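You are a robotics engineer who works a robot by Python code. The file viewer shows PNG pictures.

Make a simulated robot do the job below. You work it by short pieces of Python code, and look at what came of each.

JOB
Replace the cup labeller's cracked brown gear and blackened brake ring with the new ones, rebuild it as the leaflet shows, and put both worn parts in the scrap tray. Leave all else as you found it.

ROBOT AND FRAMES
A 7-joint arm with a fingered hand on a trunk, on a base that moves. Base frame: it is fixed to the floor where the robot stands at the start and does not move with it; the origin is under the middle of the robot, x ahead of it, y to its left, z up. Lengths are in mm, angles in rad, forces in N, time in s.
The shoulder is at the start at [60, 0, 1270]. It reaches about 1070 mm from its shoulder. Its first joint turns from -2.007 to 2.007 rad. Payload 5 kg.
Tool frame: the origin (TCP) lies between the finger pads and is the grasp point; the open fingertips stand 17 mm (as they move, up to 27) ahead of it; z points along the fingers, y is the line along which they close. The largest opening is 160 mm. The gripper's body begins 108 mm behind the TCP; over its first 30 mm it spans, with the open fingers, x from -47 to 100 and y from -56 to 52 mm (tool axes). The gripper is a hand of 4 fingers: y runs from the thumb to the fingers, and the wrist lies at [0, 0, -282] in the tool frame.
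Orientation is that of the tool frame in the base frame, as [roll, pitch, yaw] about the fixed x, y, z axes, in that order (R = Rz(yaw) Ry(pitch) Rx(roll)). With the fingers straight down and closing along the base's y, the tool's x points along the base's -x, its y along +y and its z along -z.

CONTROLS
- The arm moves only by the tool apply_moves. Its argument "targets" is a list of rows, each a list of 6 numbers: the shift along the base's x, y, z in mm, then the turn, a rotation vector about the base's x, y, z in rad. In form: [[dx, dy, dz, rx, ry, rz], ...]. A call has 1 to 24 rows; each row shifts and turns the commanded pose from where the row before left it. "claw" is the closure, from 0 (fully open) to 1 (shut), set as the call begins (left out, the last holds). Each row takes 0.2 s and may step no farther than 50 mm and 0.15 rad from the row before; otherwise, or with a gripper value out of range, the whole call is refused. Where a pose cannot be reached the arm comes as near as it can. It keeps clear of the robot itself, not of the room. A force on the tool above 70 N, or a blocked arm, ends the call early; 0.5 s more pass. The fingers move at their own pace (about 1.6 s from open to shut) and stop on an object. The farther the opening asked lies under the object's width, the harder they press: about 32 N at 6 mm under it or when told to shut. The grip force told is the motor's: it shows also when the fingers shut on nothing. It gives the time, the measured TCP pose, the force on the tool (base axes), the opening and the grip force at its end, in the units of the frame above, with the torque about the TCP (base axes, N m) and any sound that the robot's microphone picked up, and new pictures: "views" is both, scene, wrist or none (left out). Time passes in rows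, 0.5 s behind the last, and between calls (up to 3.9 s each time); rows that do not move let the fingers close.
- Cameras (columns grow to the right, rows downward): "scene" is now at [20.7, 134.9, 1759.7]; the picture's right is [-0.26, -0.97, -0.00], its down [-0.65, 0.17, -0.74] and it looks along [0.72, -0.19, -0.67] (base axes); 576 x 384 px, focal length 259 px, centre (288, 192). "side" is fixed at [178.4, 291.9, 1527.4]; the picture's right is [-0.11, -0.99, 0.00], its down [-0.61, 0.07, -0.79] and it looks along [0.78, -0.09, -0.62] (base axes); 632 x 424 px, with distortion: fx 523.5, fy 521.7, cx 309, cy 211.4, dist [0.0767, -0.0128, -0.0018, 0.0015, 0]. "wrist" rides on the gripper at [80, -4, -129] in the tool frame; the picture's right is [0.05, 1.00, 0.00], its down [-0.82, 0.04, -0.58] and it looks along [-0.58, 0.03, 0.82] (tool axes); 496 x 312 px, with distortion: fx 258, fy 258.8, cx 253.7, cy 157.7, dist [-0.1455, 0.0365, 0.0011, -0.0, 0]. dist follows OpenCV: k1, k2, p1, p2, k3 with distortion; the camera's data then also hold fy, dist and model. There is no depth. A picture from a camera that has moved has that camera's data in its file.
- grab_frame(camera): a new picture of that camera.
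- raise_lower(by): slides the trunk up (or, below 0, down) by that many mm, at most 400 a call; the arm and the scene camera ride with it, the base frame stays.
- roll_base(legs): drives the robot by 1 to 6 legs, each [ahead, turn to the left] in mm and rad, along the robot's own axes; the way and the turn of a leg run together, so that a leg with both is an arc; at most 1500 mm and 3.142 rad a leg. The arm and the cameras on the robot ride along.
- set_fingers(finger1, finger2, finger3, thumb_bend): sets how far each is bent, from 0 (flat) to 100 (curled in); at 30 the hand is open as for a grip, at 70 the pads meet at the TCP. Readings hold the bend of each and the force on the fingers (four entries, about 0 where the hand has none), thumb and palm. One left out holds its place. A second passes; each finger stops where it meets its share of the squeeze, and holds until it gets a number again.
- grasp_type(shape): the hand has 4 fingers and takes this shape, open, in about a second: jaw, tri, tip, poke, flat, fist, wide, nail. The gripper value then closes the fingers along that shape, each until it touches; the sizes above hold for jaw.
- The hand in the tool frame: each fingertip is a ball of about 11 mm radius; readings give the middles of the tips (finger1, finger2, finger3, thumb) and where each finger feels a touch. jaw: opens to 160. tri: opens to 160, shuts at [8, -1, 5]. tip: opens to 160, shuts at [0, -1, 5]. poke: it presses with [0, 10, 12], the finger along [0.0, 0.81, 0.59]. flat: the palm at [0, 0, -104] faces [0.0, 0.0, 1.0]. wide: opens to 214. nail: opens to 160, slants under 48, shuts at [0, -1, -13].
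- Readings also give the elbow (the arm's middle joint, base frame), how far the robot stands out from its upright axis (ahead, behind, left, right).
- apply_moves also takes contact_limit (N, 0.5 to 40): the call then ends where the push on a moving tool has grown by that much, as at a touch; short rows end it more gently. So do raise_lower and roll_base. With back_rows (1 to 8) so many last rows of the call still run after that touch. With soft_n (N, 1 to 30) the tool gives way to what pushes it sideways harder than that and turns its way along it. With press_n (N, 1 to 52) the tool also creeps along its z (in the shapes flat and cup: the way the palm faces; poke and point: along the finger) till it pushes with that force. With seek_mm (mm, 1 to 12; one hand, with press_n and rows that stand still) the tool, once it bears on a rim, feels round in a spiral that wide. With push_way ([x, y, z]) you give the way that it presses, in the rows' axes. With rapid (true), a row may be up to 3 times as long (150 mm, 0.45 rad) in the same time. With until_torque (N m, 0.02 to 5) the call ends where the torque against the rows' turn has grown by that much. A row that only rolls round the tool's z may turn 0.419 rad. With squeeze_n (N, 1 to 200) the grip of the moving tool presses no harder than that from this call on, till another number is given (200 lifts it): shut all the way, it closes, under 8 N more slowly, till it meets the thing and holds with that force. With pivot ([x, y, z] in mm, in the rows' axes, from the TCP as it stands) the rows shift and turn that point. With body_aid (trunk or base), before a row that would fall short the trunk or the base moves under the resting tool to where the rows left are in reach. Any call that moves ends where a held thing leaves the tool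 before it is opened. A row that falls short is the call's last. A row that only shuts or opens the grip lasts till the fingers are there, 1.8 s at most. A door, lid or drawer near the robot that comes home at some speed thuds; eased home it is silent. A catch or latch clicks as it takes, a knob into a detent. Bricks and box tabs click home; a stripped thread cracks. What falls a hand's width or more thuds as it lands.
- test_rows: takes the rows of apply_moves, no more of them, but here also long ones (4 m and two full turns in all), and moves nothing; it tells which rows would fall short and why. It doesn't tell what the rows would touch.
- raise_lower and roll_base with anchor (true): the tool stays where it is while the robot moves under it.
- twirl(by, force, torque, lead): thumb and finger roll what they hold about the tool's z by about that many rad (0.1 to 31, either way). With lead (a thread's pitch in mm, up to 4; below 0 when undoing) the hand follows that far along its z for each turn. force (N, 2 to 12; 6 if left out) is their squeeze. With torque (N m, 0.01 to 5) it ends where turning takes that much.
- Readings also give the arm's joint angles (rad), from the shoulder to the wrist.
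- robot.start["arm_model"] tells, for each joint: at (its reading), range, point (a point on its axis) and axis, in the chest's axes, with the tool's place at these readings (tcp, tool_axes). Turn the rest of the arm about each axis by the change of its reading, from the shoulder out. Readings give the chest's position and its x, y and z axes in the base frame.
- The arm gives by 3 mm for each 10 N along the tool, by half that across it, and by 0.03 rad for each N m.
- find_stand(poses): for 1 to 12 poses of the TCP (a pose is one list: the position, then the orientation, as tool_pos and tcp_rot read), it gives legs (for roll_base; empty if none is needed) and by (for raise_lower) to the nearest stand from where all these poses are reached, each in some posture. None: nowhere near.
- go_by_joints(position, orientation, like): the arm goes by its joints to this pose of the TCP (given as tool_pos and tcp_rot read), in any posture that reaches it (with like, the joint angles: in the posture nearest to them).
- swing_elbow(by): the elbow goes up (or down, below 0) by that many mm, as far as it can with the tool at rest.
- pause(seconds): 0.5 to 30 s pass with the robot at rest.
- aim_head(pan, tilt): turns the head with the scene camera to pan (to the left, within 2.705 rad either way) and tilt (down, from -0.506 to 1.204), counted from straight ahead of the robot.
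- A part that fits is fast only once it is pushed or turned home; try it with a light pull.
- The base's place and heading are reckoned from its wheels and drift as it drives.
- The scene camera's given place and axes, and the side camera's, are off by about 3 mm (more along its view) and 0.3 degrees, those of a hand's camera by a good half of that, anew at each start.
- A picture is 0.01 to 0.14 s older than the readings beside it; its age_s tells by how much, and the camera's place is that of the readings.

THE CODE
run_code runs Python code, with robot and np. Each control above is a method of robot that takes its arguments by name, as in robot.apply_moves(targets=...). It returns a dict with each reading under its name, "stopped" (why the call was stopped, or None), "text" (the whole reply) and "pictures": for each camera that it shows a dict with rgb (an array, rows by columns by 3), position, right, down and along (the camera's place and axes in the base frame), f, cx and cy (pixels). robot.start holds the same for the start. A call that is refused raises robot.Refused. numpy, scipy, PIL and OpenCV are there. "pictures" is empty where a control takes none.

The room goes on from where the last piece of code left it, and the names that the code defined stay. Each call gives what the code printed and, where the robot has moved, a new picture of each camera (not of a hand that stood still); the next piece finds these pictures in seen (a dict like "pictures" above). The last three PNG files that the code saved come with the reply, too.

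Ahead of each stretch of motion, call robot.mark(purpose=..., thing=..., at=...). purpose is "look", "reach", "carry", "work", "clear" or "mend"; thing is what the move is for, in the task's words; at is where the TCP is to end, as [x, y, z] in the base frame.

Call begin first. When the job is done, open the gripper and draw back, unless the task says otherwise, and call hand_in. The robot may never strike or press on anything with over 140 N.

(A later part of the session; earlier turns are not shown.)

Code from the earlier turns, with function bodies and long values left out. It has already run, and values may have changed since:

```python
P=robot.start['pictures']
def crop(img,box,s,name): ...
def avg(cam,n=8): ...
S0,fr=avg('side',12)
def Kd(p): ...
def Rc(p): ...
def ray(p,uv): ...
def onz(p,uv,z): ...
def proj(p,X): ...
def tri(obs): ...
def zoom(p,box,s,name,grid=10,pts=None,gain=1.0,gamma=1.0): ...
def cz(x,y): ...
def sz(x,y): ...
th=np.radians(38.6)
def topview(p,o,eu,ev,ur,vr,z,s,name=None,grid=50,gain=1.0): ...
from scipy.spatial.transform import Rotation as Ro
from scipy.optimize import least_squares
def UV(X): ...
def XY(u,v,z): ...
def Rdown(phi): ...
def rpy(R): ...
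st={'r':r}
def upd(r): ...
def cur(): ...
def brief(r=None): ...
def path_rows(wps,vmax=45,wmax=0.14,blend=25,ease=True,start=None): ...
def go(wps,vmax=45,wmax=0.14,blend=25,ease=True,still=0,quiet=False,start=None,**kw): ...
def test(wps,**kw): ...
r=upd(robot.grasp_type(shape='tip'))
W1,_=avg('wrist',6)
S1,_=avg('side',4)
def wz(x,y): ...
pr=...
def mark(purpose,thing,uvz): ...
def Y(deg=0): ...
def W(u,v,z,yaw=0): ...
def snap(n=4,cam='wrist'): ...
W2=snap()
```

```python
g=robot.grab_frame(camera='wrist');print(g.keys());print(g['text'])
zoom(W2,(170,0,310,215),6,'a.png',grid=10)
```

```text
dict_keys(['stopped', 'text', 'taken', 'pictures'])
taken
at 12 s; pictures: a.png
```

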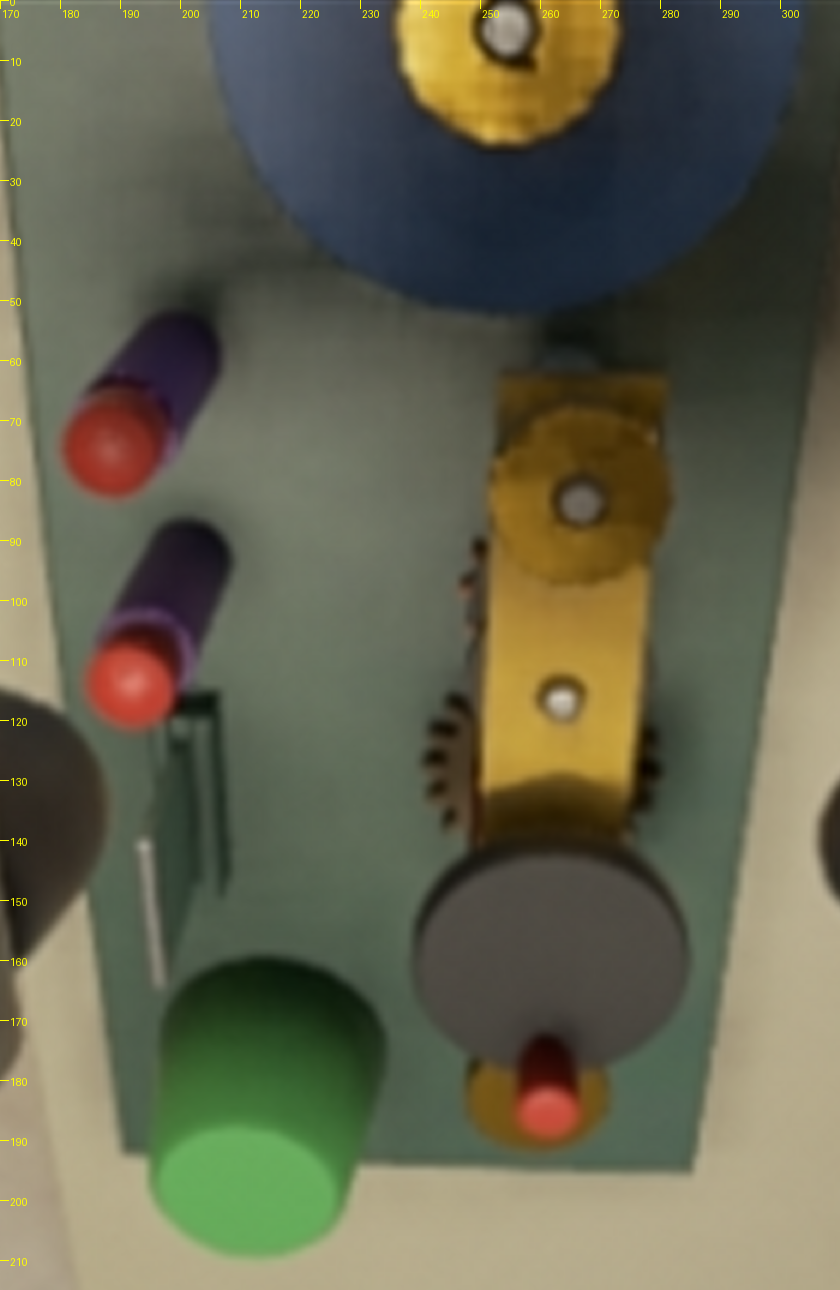

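```python
def w2(x,y): return (170+x/6,y/6)
p2={'nutS':w2(507,29),'nutA':w2(580,501),'pin':w2(561,699),'crank':w2(551,964),'knob':w2(548,1112),'cap1':w2(112,450),'cap2':w2(130,686),'green':w2(244,1191),'cR':w2(123,1154)}
for k,b in p2.items():
    X,res=tri([(W1,pr[k][0]),(W2,b)]);X3,res3=tri([(W1,pr[k][0]),(W2,b),(S0,pr[k][1])]);print(k,UV(X).round(1),res,UV(X3).round(1),res3)
X,res=tri([(W1,wz(585,1160)),(W2,w2(693,1173))]);print('cBR',UV(X).round(1),res)
p,R=W2['tcp'];print(proj(W2,p+W2['tips']@R.T))
print(R.T@(W2['position']-p), R.T@Rc(W2))
p,R=W1['tcp'];print(R.T@(W1['position']-p), R.T@Rc(W1))
```

```text
nutS [436.7 727.2 875.2] [array([-0.22,  0.02]), array([ 0.33, -0.04])] [435.9 726.9 881.4] [array([-0.33,  1.1 ]), array([-0.08, -0.69]), array([-0.45,  0.24])]
nutA [503.4 742.  870.4] [array([-0.26,  0.02]), array([ 0.37, -0.04])] [502.  741.1 875.3] [array([-0.67,  0.91]), array([-0.3 ,  0.26]), array([-0.95,  0.31])]
pin [543.7 742.1 857.7] [array([-0.14,  0.02]), array([ 0.2 , -0.03])] [542.8 741.1 861.7] [array([-0.69,  0.98]), array([-0.63,  0.83]), array([-1.37,  0.56])]
crank [582.2 742.3 883.5] [array([-0.19,  0.04]), array([ 0.26, -0.06])] [584.7 741.7 883.2] [array([-0.79,  1.17]), array([-0.55,  1.66]), array([-1.71,  1.13])]
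knob [591.9 741.6 911.7] [array([-0.06,  0.02]), array([ 0.08, -0.03])] [603.1 742.  902.5] [array([-0.64,  1.08]), array([-0.46,  2.27]), array([-1.65,  1.44])]
cap1 [501.8 666.4 859.8] [array([ 0.24, -0.13]), array([-0.35,  0.18])] [501.8 666.2 862.7] [array([-0.2 ,  0.88]), array([-1.24,  1.15]), array([-1.38,  0.65])]
cap2 [542.7 666.8 861.8] [array([ 0.13, -0.09]), array([-0.19,  0.13])] [544.2 666.  862.3] [array([-0.44,  0.91]), array([-0.95,  1.59]), array([-1.61,  0.94])]
green [662.8 680.9 861.3] [array([ 0.13, -0.23]), array([-0.18,  0.31])] [674.8 679.  852.8] [array([-0.45,  0.94]), array([-0.26,  2.22]), array([-1.61,  1.84])]
cR [716.5 635.9 794.6] [array([ 0.09, -0.18]), array([-0.12,  0.22])] [718.5 635.4 795.6] [array([-0.17,  0.84]), array([-0.42,  1.51]), array([-1.4 ,  1.59])]
cBR [699.5 789.3 810.9] [array([-0.29, -0.04]), array([0.37, 0.04])]
[[476.29215614 121.08964415]
 [327.88398964 143.34136356]
 [431.32179488 200.45351319]
 [165.62039045 136.47148829]]
[  80.66300598   -4.84310544 -127.49715211] [[ 5.14740673e-02 -8.15836106e-01 -5.75987733e-01]
 [ 9.98673931e-01  4.25668844e-02  2.89558387e-02]
 [ 8.94784524e-04 -5.76714408e-01  8.16945341e-01]]
[  80.31011149   -2.98895893 -130.06906672] [[ 0.05225501 -0.81507064 -0.57700023]
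 [ 0.99863198  0.04374633  0.02864327]
 [ 0.00189536 -0.57770764  0.81624157]]
at 12 s; pictures: none, as the robot has not moved
```

```python
go([W(575,741,940),W(585,742,915)],still=2)
W3=snap()
print(UV(W3['position']), UV(st['r']['tool_pos']))
p,R=W3['tcp'];print(R.T@(W3['position']-p))
zoom(W3,(140,0,380,230),5,'a.png',grid=10,pts=proj(W3,p+W3['tips']@R.T))
S3=snap(3,'side');zoom(S3,(340,150,480,290),7,'b.png')
```

```text
t 13.3 stop None | UV [585.2 740.1 913.3] yaw 0.3 zax [ 0.001 -0.    -1.   ] | F [ 0.1  0.2 -0.5] M [ 0.04 -0.01  0.03] gap 66.2 grip 0.0
    mean force: [0.11, 0.07, 0.01]
    finger forces: [0.0, 0.0, 0.0, 0.0, 0.0, 0.0]
    fingertips: [[30.5, 124.6, -14.5], [0.2, 43.7, 6.5], [-29.7, 125.5, -14.9], [-0.2, -46.8, 3.9]]
    joints allow a turn about the tool's z of: [5.061, -2.269]
[ 504.04681765  737.19818612 1043.7       ] [585.19170942 740.10963595 913.3       ]
[  81.02925301   -2.38724644 -130.48253221]
at 13 s; pictures: scene, wrist, side, a.png, b.png
```

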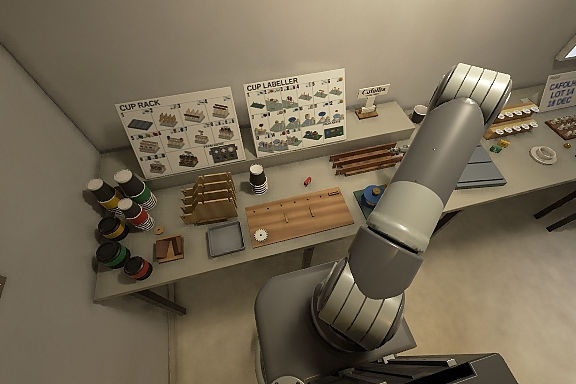

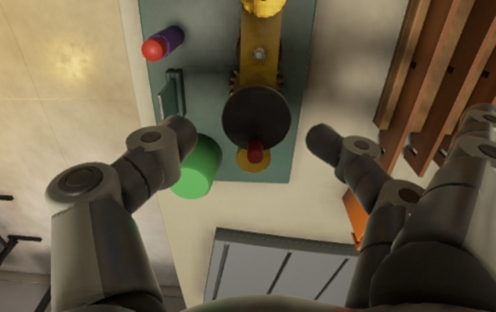

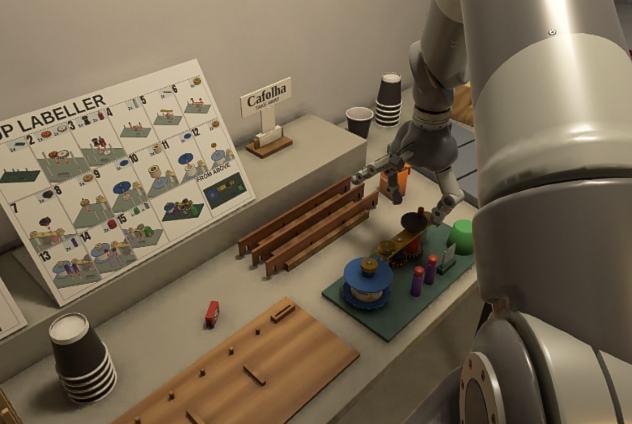

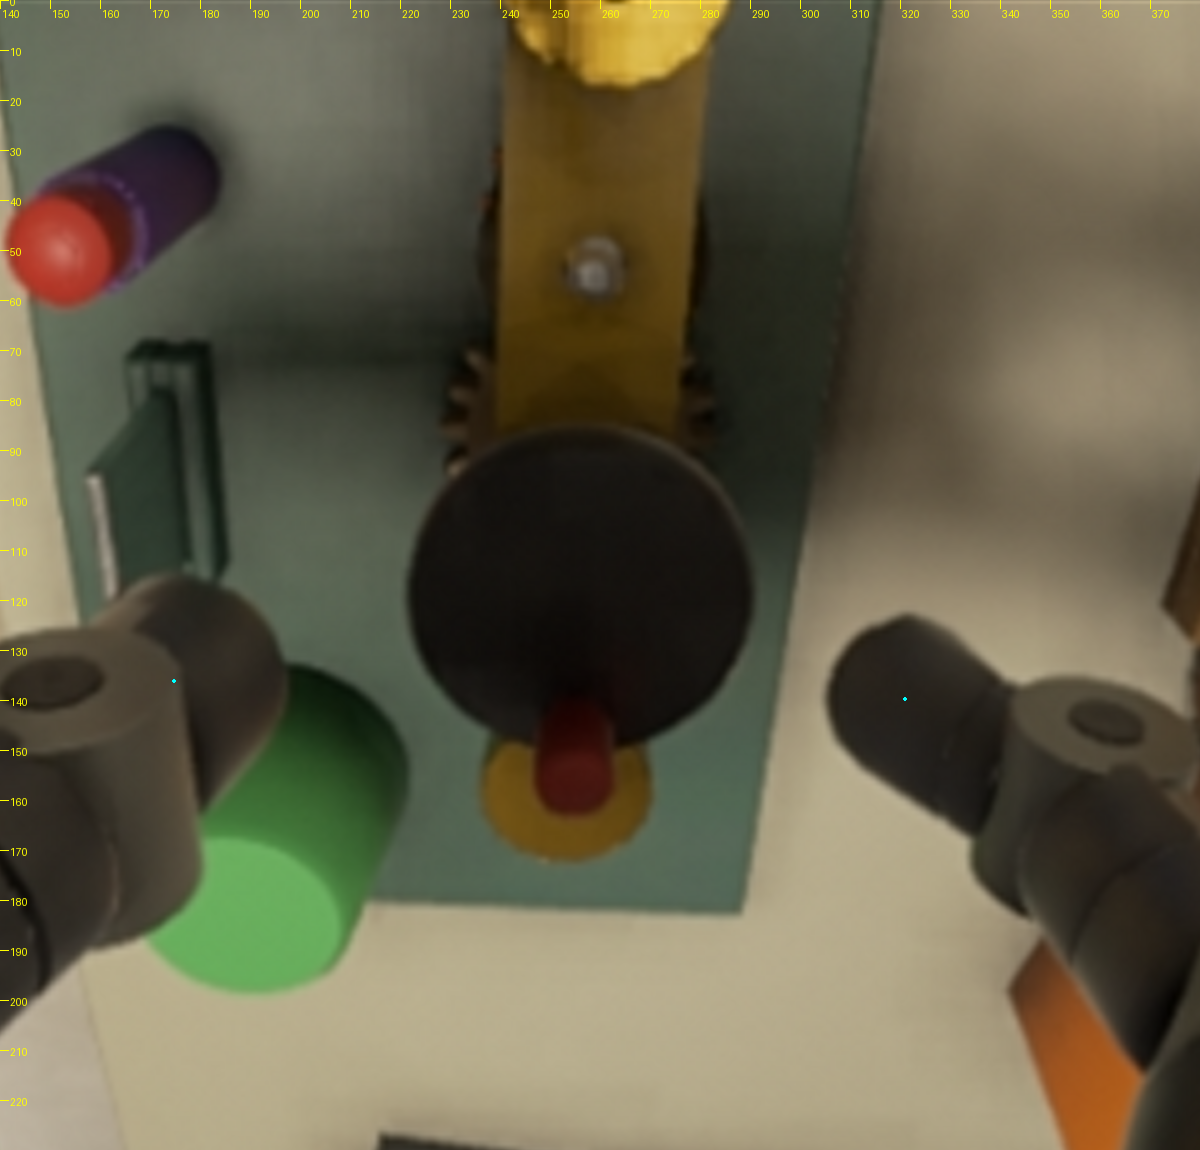

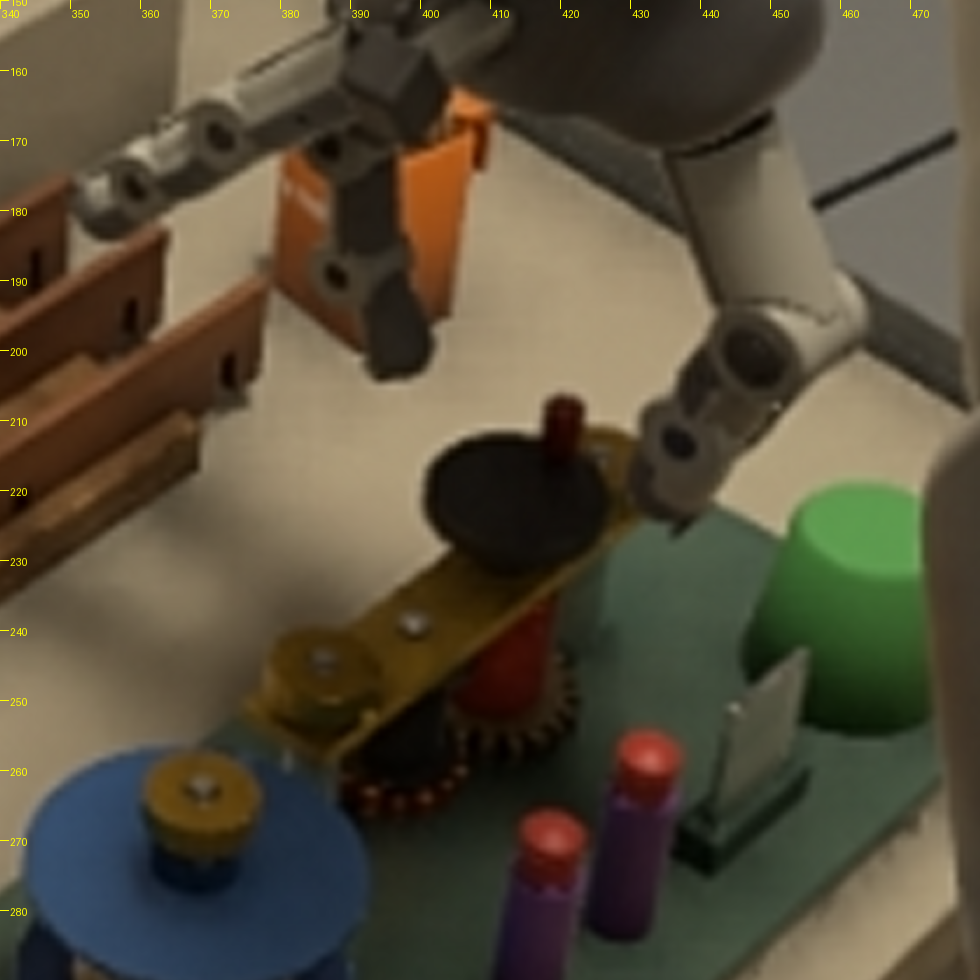

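```python
from scipy.ndimage import map_coordinates, gaussian_filter1d
def circ(c,r,a):
    a=np.radians(np.atleast_1d(a)); return np.array([XY(c[0]+r*np.cos(t),c[1]+r*np.sin(t),c[2]) for t in a])
def edges(p,c,r,angs,search=3.0,sign=0):
    # angles in bench frame; returns subpixel edge points
    P=proj(p,circ(c,r,angs));Q=proj(p,circ(c,r+0.5,angs));T=proj(p,circ(c,r,np.array(angs)+1))-P
    out=[];img=np.sqrt(p['rgb'].astype(float))
    for a,b,t in zip(P,Q,T):
        t=t/np.linalg.norm(t);n=np.array([t[1],-t[0]]);n*=np.sign(n@(b-a))
        s=np.arange(-search,search+0.01,0.1);prof=0
        for k in (-0.7,0,0.7):
            xy=a+np.outer(s,n)+k*t
            prof=prof+np.stack([map_coordinates(img[...,ch],[xy[:,1],xy[:,0]],order=1,mode='nearest') for ch in range(3)],1)
        g=gaussian_filter1d(prof,5,axis=0,order=1,mode='nearest')
        m=np.linalg.norm(g,axis=1) if sign==0 else sign*g.sum(1)
        i=np.argmax(m)
        if 2<i<len(s)-3 and 0<a[0]<img.shape[1]-1 and 0<a[1]<img.shape[0]-1: out.append(a+s[i]*n)
    return np.array(out)
def back(p,pts,z): return np.array([UV(onz(p,q,z)) for q in pts])
def fit2d(P,r=None):
    c=P[:,:2].mean(0);r0=np.linalg.norm(P[:,:2]-c,axis=1).mean()
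    if r is None:
        s=least_squares(lambda x:np.linalg.norm(P[:,:2]-x[:2],axis=1)-x[2],[c[0],c[1],r0],loss='soft_l1',f_scale=0.3);return s.x,np.median(abs(s.fun))
    s=least_squares(lambda x:np.linalg.norm(P[:,:2]-x[:2],axis=1)-r[2],r[:2],loss='soft_l1',f_scale=0.3);return np.r_[s.x,r[2]],np.median(abs(s.fun))
def fitc(p,c,r,angs,search=3.0,sign=0,fixr=False):
    c=np.array(c,float)
    for it in range(3):
        e=edges(p,c,r,angs,search if it==0 else max(1.5,search/2),sign)
        x,res=fit2d(back(p,e,c[2]),np.r_[c[:2],r] if fixr else None);c[:2]=x[:2];r=x[2]
    return c,r,res,e
angs=np.r_[np.arange(35,125,6),np.arange(235,325,6)]
for z in (878,883,888):
  for nm,Wv in (('W1',W1),('W2',W2),('W3',W3)):
    c0=UV(onz(Wv,{'W1':wz(481,1028),'W2':w2(551,964),'W3':(256,119)}[nm],z))
    c,r_,res,e=fitc(Wv,c0,24,angs);print(z,nm,c.round(1),round(r_,2),round(res,2))
def w3(x,y): return (140+x/5,y/5)
p3={'pin':w3(593,275),'knob':w3(574,783),'cap2':w3(60,251),'green':w3(243,916)}
for k,b in p3.items():
    X,res=tri([(W1,pr[k][0]),(W2,p2[k]),(W3,b)]);print(k,UV(X).round(1),res)
X,res=tri([(W1,wz(585,1160)),(W2,w2(693,1173)),(W3,w3(742,913))]);print('cBR',UV(X).round(1),res)
```

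```text
878 W1 [587.3 743.  878. ] 25.78 0.3
878 W2 [586.3 742.3 878. ] 25.51 0.12
878 W3 [589.2 743.4 878. ] 24.74 0.08
883 W1 [583.1 742.4 883. ] 25.32 0.3
883 W2 [582.7 741.9 883. ] 24.95 0.12
883 W3 [586.6 743.2 883. ] 23.99 0.08
888 W1 [578.8 741.9 888. ] 24.9 0.3
888 W2 [579.1 741.5 888. ] 24.38 0.12
888 W3 [584. 743. 888.] 23.25 0.08
pin [549.2 743.  848.4] [array([-0.12, -0.35]), array([0.38, 0.77]), array([-0.31, -0.44])]
knob [609.  743.5 893.5] [array([-0.16, -0.36]), array([0.4 , 0.77]), array([-0.27, -0.42])]
cap2 [547.1 665.6 854.4] [array([-0.02, -0.43]), array([0.37, 0.75]), array([-0.53, -0.27])]
green [683.2 678.4 841.4] [array([-0.21, -0.45]), array([0.67, 0.72]), array([-0.54, -0.18])]
cBR [720.1 794.  789.8] [array([-0.19, -0.19]), array([0.38, 0.43]), array([-0.17, -0.24])]
at 13 s; pictures: none, as the robot has not moved
```

```python
S1['tcp']=W1['tcp'];S1['tips']=np.array([[29.4, 122.3, -12.6], [0.4, 90.0, 6.5], [-30.7, 121.9, -11.9], [0.2, -92.2, 3.8]])
def ballpts(p,X,r=11):
    a=np.radians(np.arange(0,360,12));d=X-p['position'];d/=np.linalg.norm(d);e1=np.cross(d,[0,0,1.]);e1/=np.linalg.norm(e1);e2=np.cross(d,e1)
    return proj(p,X+r*(np.outer(np.cos(a),e1)+np.outer(np.sin(a),e2)))
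def tipsW(p): 
    q,R=p['tcp'];return q+p['tips']@R.T
zoom(S3,(345,165,465,235),11,'a.png',pts=np.vstack([ballpts(S3,X) for X in tipsW(S3)]),gain=1.4)
zoom(S1,(290,140,450,245),8,'b.png',pts=np.vstack([ballpts(S1,X) for X in tipsW(S1)]),gain=1.4)
zoom(W3,(140,90,360,190),6,'c.png',pts=np.vstack([ballpts(W3,X) for X in tipsW(W3)]),gain=1.6)
```

```text
at 13 s; pictures: a.png, b.png, c.png
```

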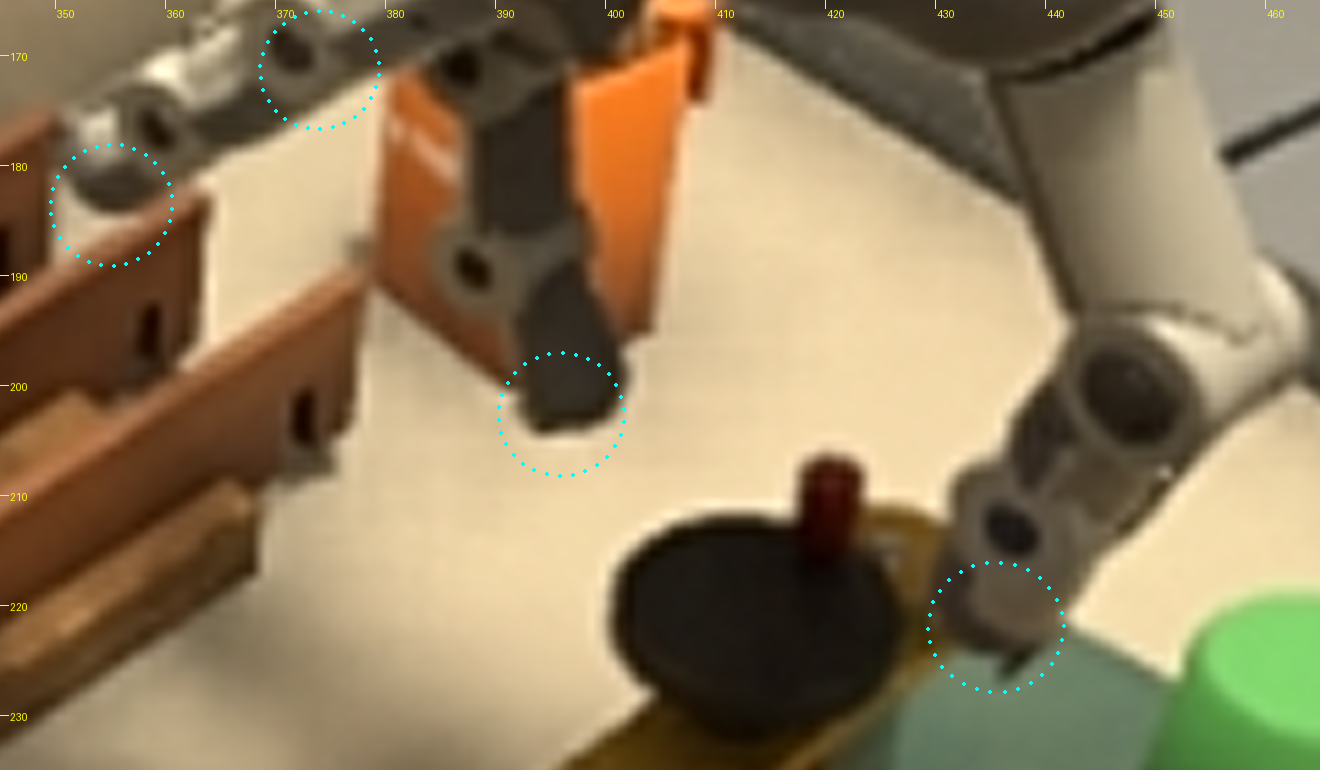

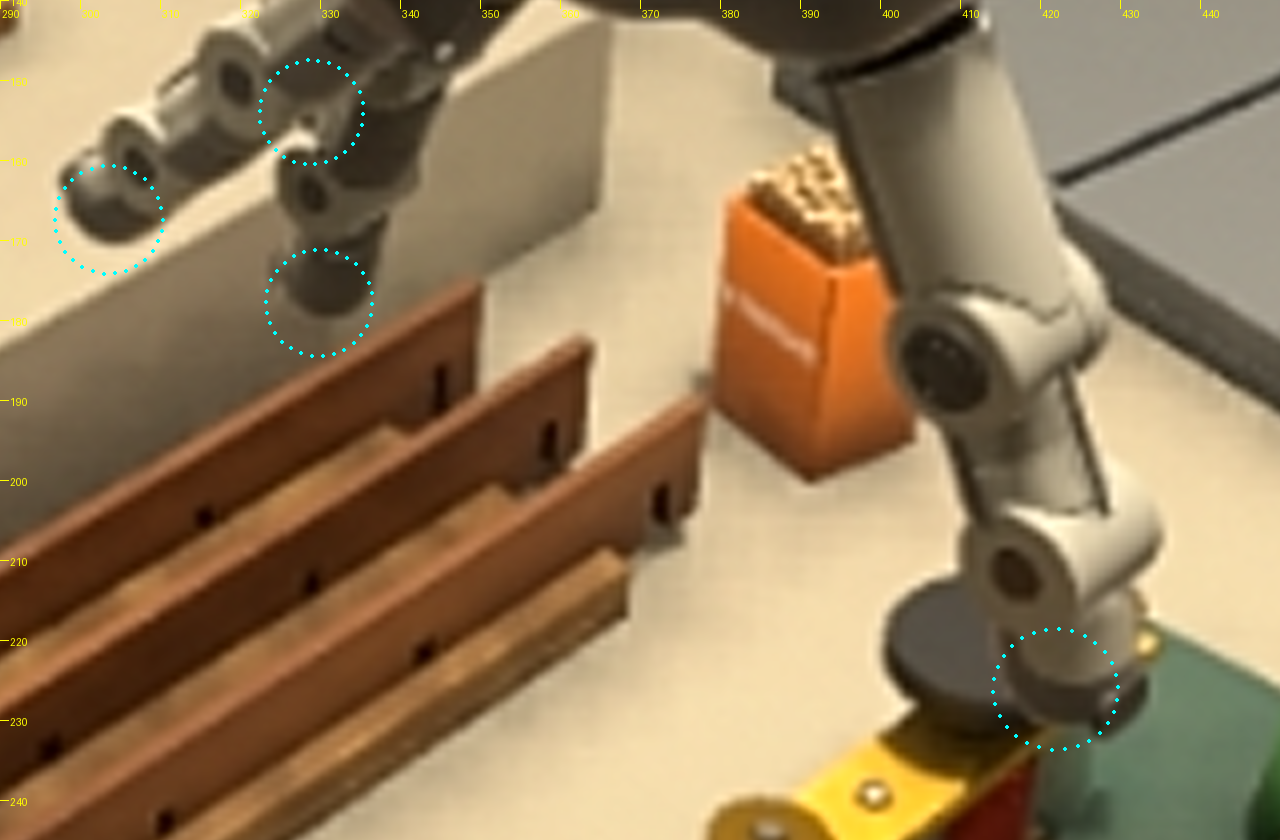

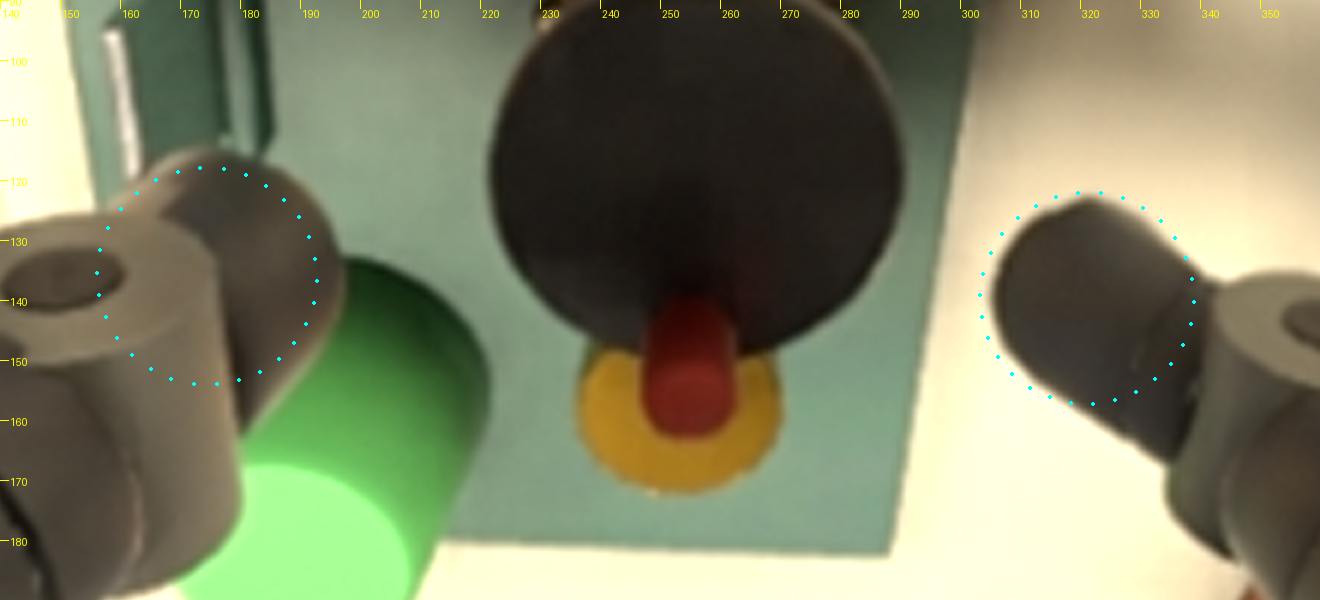

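```python
VIEWS={'W1':W1,'W2':W2,'W3':W3,'S':S0}
OBS=[]  # (view, point, uv, sigma)
for k,(a,b) in pr.items(): OBS+= [('W1',k,a,0.4),('S',k,b,0.4)]
for k,b in p2.items(): OBS.append(('W2',k,b,0.4))
for k,b in p3.items(): OBS.append(('W3',k,b,0.5))
OBS+=[('W1','cBR',wz(585,1160),0.5),('W2','cBR',w2(693,1173),0.5),('W3','cBR',w3(742,913),0.5),('W3','crank',(256,119),0.6),('W3','nutB',w3(566,785),0.6),('W2','nutB',w2(538,1097),0.6),('S','nutB',sz(776,147),0.6)]
KNOWN=[('S',tipsW(S3)[1],(396.8,198.6),0.8),('S',tipsW(S3)[0],(356,179),0.8),('S',tipsW(S3)[3],(436,218.2),0.8),('S',tipsW(S1)[1],(330.5,173),0.8),('S',tipsW(S1)[0],(304,163.7),0.8),('S',tipsW(S1)[3],(422.5,222.3),0.8)]
def corr(p,dt,dr,local):
    q=dict(p);R=Rc(p)
    if local: R2=R@Ro.from_rotvec(dr).as_matrix();q['position']=np.array(p['position'])+R@dt
    else: R2=Ro.from_rotvec(dr).as_matrix()@R;q['position']=np.array(p['position'])+dt
    q['right'],q['down'],q['along']=R2.T;return q
def BA(verbose=True):
    names=sorted({o[1] for o in OBS});wv=[v for v in VIEWS if v[0]=='W']
    X0=np.array([tri([(VIEWS[v],uv) for v,k,uv,s in OBS if k==n])[0] for n in names])
    def cams(x):
        c={}
        for i,v in enumerate(wv):
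            q=corr(VIEWS[v],x[0:3],x[3:6]*1e-3,True);c[v]=corr(q,x[12+6*i:15+6*i],x[15+6*i:18+6*i]*1e-3,False)
        c['S']=corr(VIEWS['S'],x[6:9],x[9:12]*1e-3,False);return c
    nc=12+6*len(wv)
    def f(x):
        c=cams(x);X=dict(zip(names,x[nc:].reshape(-1,3)));res=[]
        for v in c:
            o=[a for a in OBS if a[0]==v]
            if o: res.append(((proj(c[v],np.array([X[a[1]] for a in o]))-np.array([a[2] for a in o]))/np.array([[a[3]] for a in o])).ravel())
        for v,P,uv,s in KNOWN: res.append((proj(c[v],P)[0]-uv)/s)
        res+=[x[0:3]/np.array([1.5,1.5,2.2]),x[3:6]/3.5,x[6:9]/6,x[9:12]/7,x[12:nc]/np.tile([0.5,0.5,0.5,1,1,1],len(wv))]
        cs=[X[k][2] for k in ('cL','cF','cR','cBR')];res.append((np.array(cs)-np.mean(cs))/0.3)
        res.append(np.array([X['cap1'][2]-X['cap2'][2],X['nutA'][2]-X['nutB'][2]])/0.5)
        return np.concatenate(res)
    s=least_squares(f,np.r_[np.zeros(nc),X0.ravel()],loss='soft_l1',f_scale=2)
    cov=np.linalg.inv(s.jac.T@s.jac);sd=np.sqrt(np.diag(cov))
    X={n:UV(a) for n,a in zip(names,s.x[nc:].reshape(-1,3))}
    if verbose:
        print('cost',s.cost,len(s.fun),'handeye',s.x[:6].round(1),sd[:6].round(1),'side',s.x[6:12].round(1));print(s.x[12:nc].reshape(-1,6).round(1))
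        for i,n in enumerate(names): print(n,X[n].round(1),sd[nc+3*i+2].round(1))
    return X,cams(s.x),s.x
PT,CAM,xb=BA()
for nm in ('W1','W2','W3'):
    c,r_,res,e=fitc(CAM[nm],PT['crank'],26,angs);print(nm,c.round(1),round(r_,2),round(res,2))
```

```text
cost 11.463126256263426 136 handeye [-0.6  0.3  0.4  1.3  0.   0.5] [1.1 1.  1.8 2.4 2.5 3. ] side [-0.4 -0.7 -1.7  0.1  6.5  2.8]
[[-0.3  0.1 -0.2  0.3  0.3 -0.1]
 [ 0.6 -0.1  0.2 -0.2 -0.5  0.3]
 [-0.3 -0.1 -0.   0.   0.3 -0.3]]
cBR [721.8 793.7 787.9] 2.4
cF [384.5 633.2 787.9] 2.4
cL [382.5 790.8 787.8] 2.4
cR [722.6 634.2 787.9] 2.4
cap1 [504.6 664.9 853.3] 1.9
cap2 [547.6 664.8 853.3] 1.9
crank [590.8 742.8 872.3] 2.3
flange [435.1 726.6 844.7] 2.5
green [680.2 678.6 844.3] 2.4
knob [610.2 743.1 891.9] 2.3
nutA [507.4 742.4 861.5] 2.2
nutB [632.4 742.9 861.4] 2.2
nutS [437.8 727.  870.6] 2.0
pin [549.7 742.5 847.5] 2.1
W1 [591.3 742.8 872.3] 26.2 0.31
W2 [591.2 742.6 872.3] 26.16 0.12
W3 [592.2 742.8 872.3] 25.55 0.08
at 13 s; pictures: none, as the robot has not moved
```

```python
def campose(p,he=np.array([80.5,-3.8,-129.7])):
    Rhe=Rdown(np.pi/2).T@Rc(P['wrist'])
    R=Rc(p)@Rhe.T;return np.array(p['position'])-R@he,R
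print(UV(campose(W3)[0]),UV(campose(W2)[0]),UV(W2['tcp'][0]),UV(campose(W1)[0]),UV(W1['tcp'][0]))
st['cmd']=(XY(584.8,741.0,914.0),Y(0.2))
def mv(wps,**kw):
    # like go, but keeps track of the commanded pose
    r=go(wps,start=st.get('cmd') or cur(),**kw)
    if r['stopped'] or kw.get('press_n') or kw.get('soft_n'): st['cmd']=None
    else:
        Rl=[w[1] for w in wps if w[1] is not None]
        st['cmd']=(np.array(wps[-1][0]),Rl[-1] if Rl else cur()[1])
    return r
def hold(n=1,quiet=False,**kw):
    r=upd(robot.apply_moves(targets=[[0.]*6]*n,**kw))
    if not quiet: brief(r)
    return r
r=mv([W(591.5,742.8,895),W(591.5,742.8,873)],vmax=20,views='wrist')
p,R=cur();print(R.T@(r['pictures']['wrist']['position']-p))
W4=snap();print(UV(campose(W4)[0]))
S4=snap(3,'side');zoom(S4,(370,170,470,270),10,'b.png',gain=1.5)
zoom(W4,(160,60,360,200),6,'a.png',gain=1.6,pts=np.vstack([ballpts(W4,X) for X in tipsW(W4)]))
```

```text
[584.55970921 741.21488311 914.01453267] [504.08328217 729.41847362 973.78218381] [504.4284977  730.62366558 976.1       ] [ 414.43859933  715.40950021 1045.05379375] [ 414.27021674  714.81846473 1044.7       ]
t 14.6 stop None | UV [591.6 743.3 873.3] yaw 0.3 zax [ 0.001 -0.    -1.   ] | F [ 0.2  0.3 -0.7] M [ 0.04 -0.   -0.02] gap 66.2 grip 0.0
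    finger forces: [0.0, 0.1, 0.0, 0.0, 0.0, 0.0]
    fingertips: [[30.5, 124.6, -14.5], [0.2, 43.7, 6.5], [-29.7, 125.5, -14.9], [-0.2, -46.8, 3.9]]
    joints allow a turn about the tool's z of: [5.061, -2.269]
[  80.68272663   -4.98195974 -129.3837227 ]
[591.40088594 741.95285289 872.96775005]
at 15 s; pictures: scene, wrist, side, b.png, a.png
```

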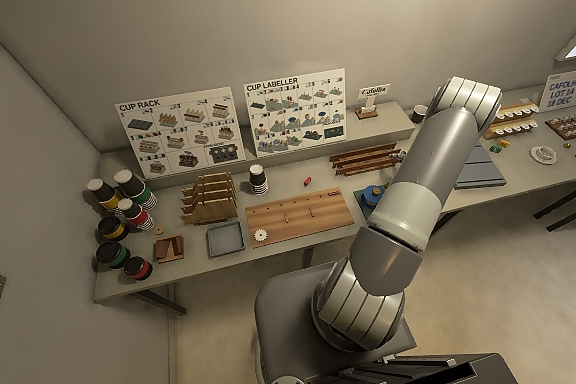

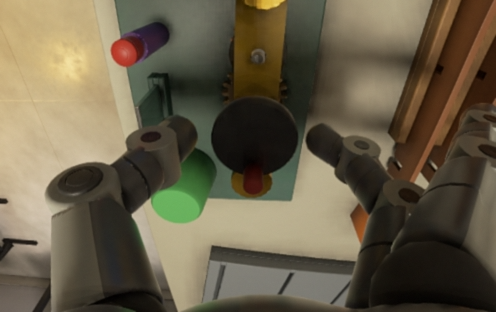

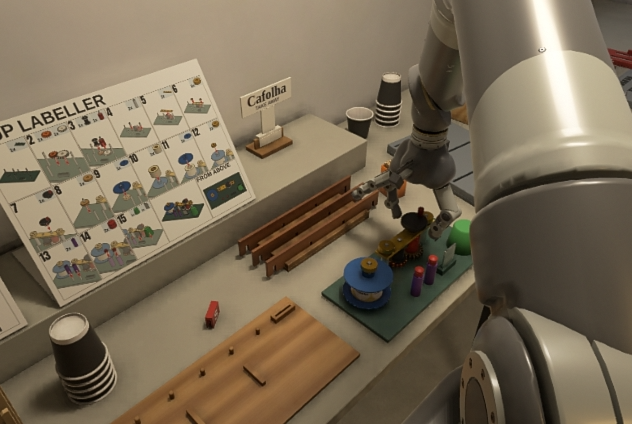

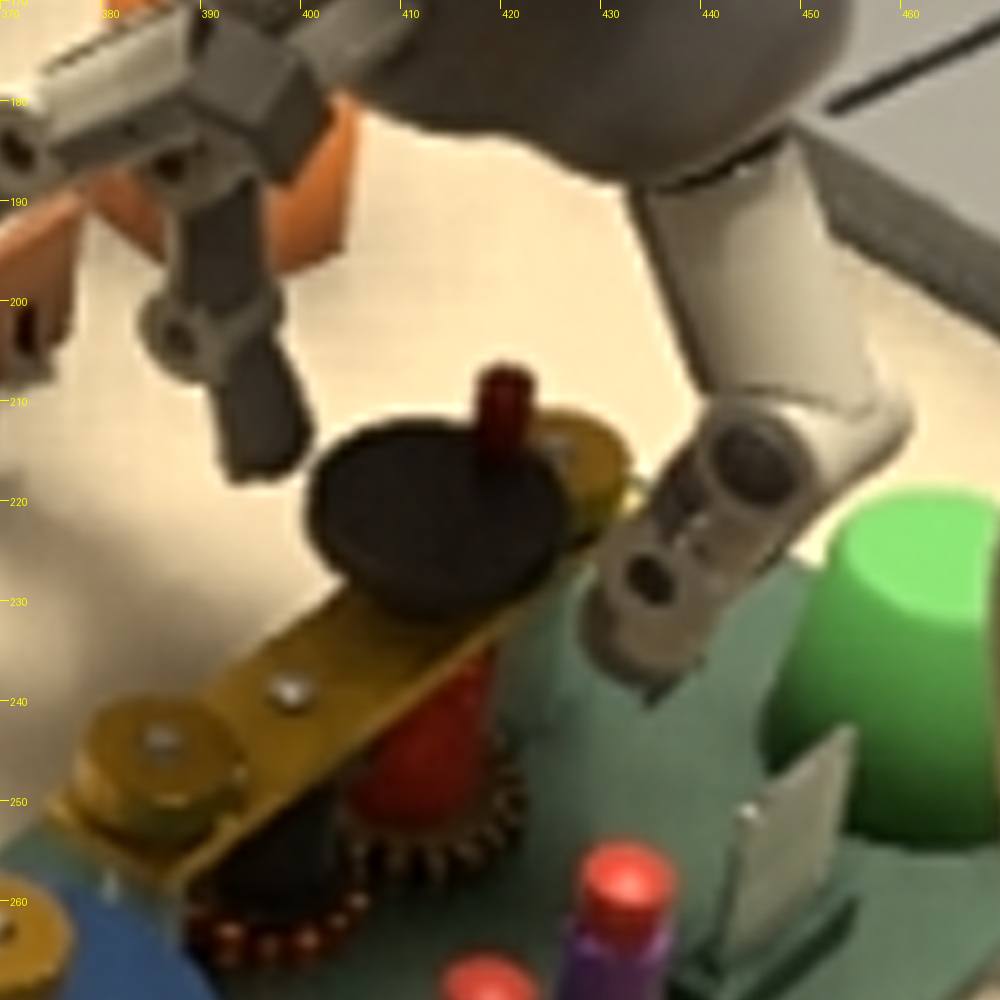

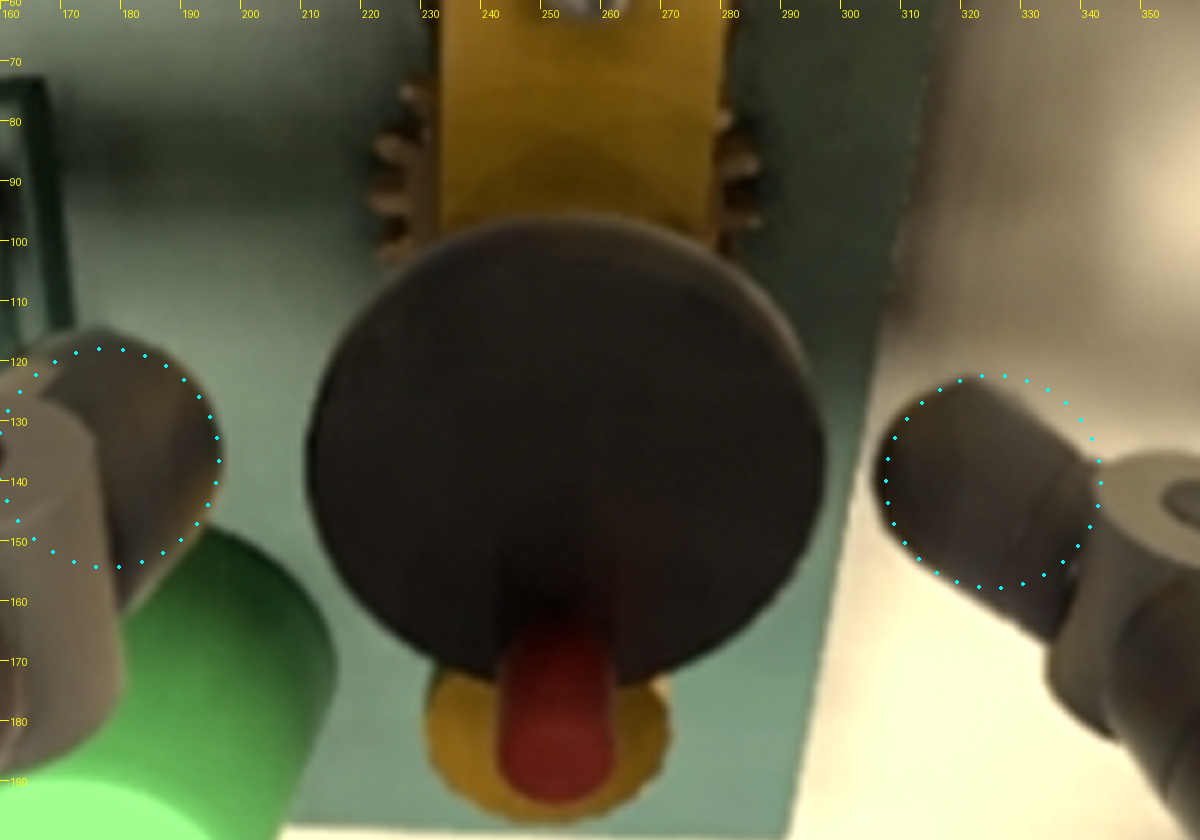

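```python
for z in (866,869,872):
    for nm,Wv in (('W1',W1),('W2',W2),('W3',W3),('W4',W4)):
        c0=UV(onz(Wv,proj(Wv,XY(591.5,742.8,872))[0],z))
        c,r_,res,e=fitc(Wv,c0,26,np.r_[np.arange(35,100,5),np.arange(260,325,5)]);print(z,nm,c.round(1),round(r_,2),round(res,2))
```

```text
866 W1 [598.7 744.4 866. ] 26.33 0.15
866 W2 [595.4 743.2 866. ] 26.7 0.11
866 W3 [595.6 743.9 866. ] 26.42 0.08
866 W4 [595.  742.8 866. ] 26.82 0.07
869 W1 [596.  744.1 869. ] 26.12 0.16
869 W2 [593.2 743.  869. ] 26.37 0.11
869 W3 [594.1 743.8 869. ] 25.98 0.08
869 W4 [593.1 742.7 869. ] 26.24 0.07
872 W1 [593.4 743.7 872. ] 25.86 0.15
872 W2 [591.  742.8 872. ] 26.03 0.11
872 W3 [592.5 743.6 872. ] 25.53 0.08
872 W4 [591.3 742.6 872. ] 25.64 0.07
at 15 s; pictures: none, as the robot has not moved
```

```python
def here():
    p=robot.grab_frame(camera='wrist')['pictures']['wrist'];return campose(p)
def showhere():
    p,R=here();print('true UV',UV(p).round(2),'yaw',round(float(np.degrees(np.arctan2(R[1,1],R[0,1])-th)),2),'zax',UV(R[:,2]).round(4));return UV(p)
r=mv([W(592.5,743.6,871.8)],quiet=True)
r=hold(1,claw=1.0,squeeze_n=15)
showhere()
W5=snap();zoom(W5,(160,60,360,200),6,'a.png',gain=1.6)
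```

```text
t 16.3 stop None | UV [592.8 744.5 871.1] yaw 0.3 zax [ 0.001 -0.    -1.   ] | F [-0.1  0.2  0.4] M [-0.05 -0.03 -0.02] gap 45.6 grip 14.9
    mean force: [0.04, 0.38, 0.4]
    finger forces: [0.0, 10.8, 0.0, 0.0, 10.4, 0.2]
    fingertips: [[30.0, 119.9, -9.5], [-0.2, 32.1, 6.6], [-30.0, 119.8, -11.1], [0.4, -36.5, 4.6]]
    touch: [-, [0.7, 24.9, 3.1], -, [0.5, -27.2, 4.7]]
    joints allow a turn about the tool's z of: [5.061, -2.269]
true UV [593.74 744.43 870.84] yaw 0.23 zax [ 3.e-03 -7.e-04 -1.e+00]
at 16 s; pictures: scene, wrist, side, a.png
```

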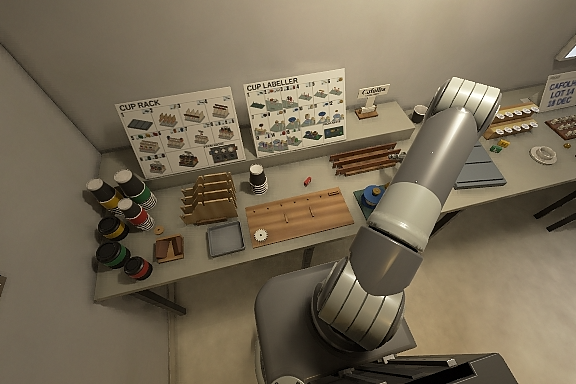

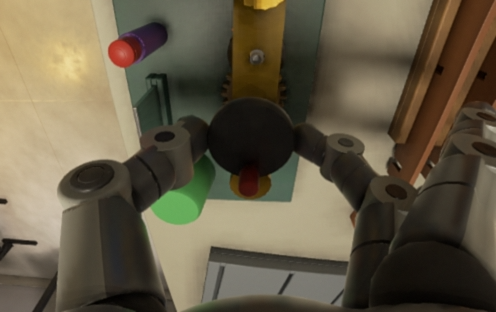

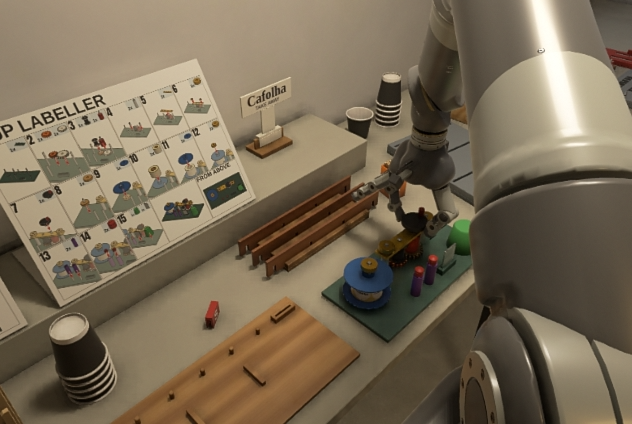

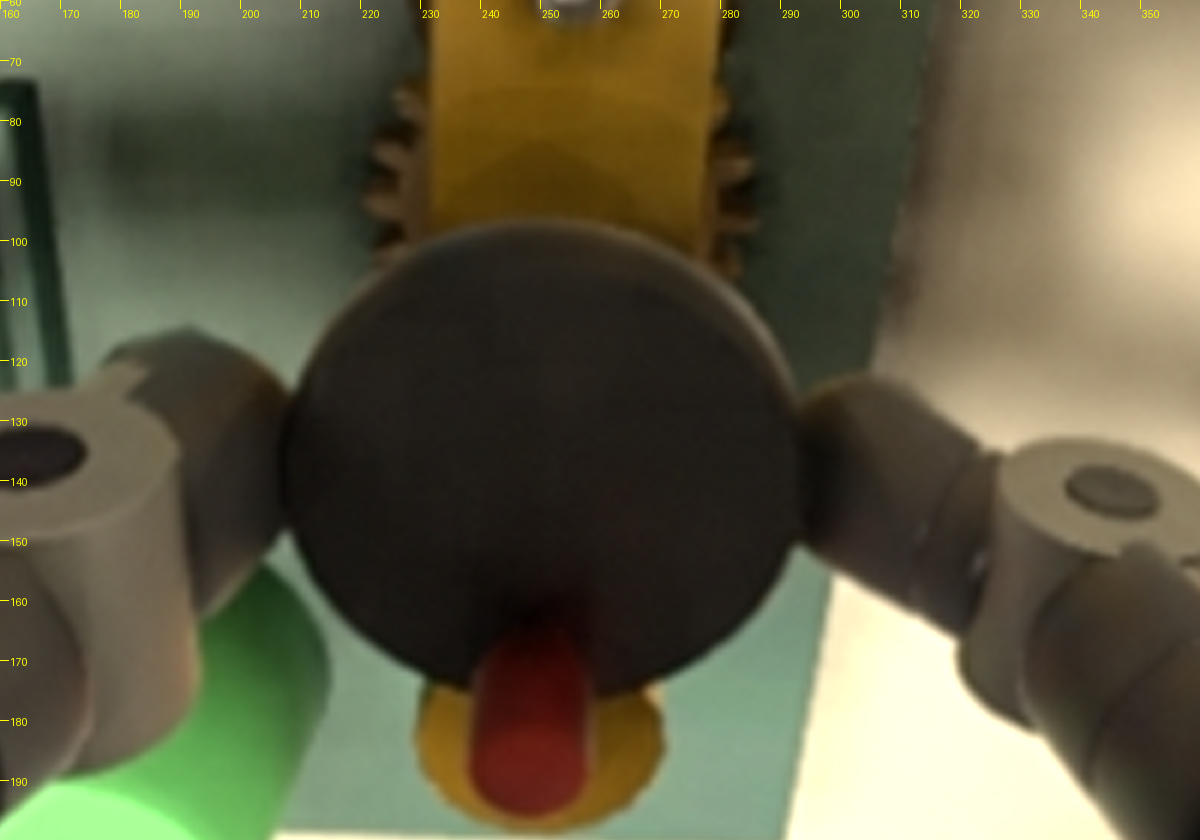

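```python
G={}
G['crank']=dict(cmd=UV(st['cmd'][0]),touch=st['r'].get('touch'),gap=st['r']['finger_gap'])
mark('work','crank',(592.5,743.6,905))
r=mv([W(592.5,743.6,905)],vmax=4,contact_limit=18)
showhere()
W6=snap();zoom(W6,(160,30,360,200),6,'a.png',gain=1.6)
S4=snap(3,'side');zoom(S4,(370,170,470,270),10,'b.png',gain=1.5)
```

```text
t 18.6 stop None | UV [593.4 742.2 905.6] yaw 0.3 zax [ 0.002 -0.002 -1.   ] | F [ 0.5  0.3 -0.4] M [0.03 0.02 0.  ] gap 45.2 grip 15.0
    finger forces: [0.0, 12.0, 0.0, 0.0, 14.0, 0.0]
    fingertips: [[30.2, 95.1, 4.6], [-0.2, 32.1, 6.6], [-29.8, 93.2, 4.8], [0.1, -35.2, 4.5]]
    touch: [-, [0.8, 25.0, 2.3], -, [0.9, -27.1, 4.7]]
    joints allow a turn about the tool's z of: [5.061, -2.269]
    heard: pop
true UV [594.23 744.48 905.86] yaw 0.28 zax [ 0.0045 -0.     -1.    ]
at 19 s; pictures: scene, wrist, side, a.png, b.png
```

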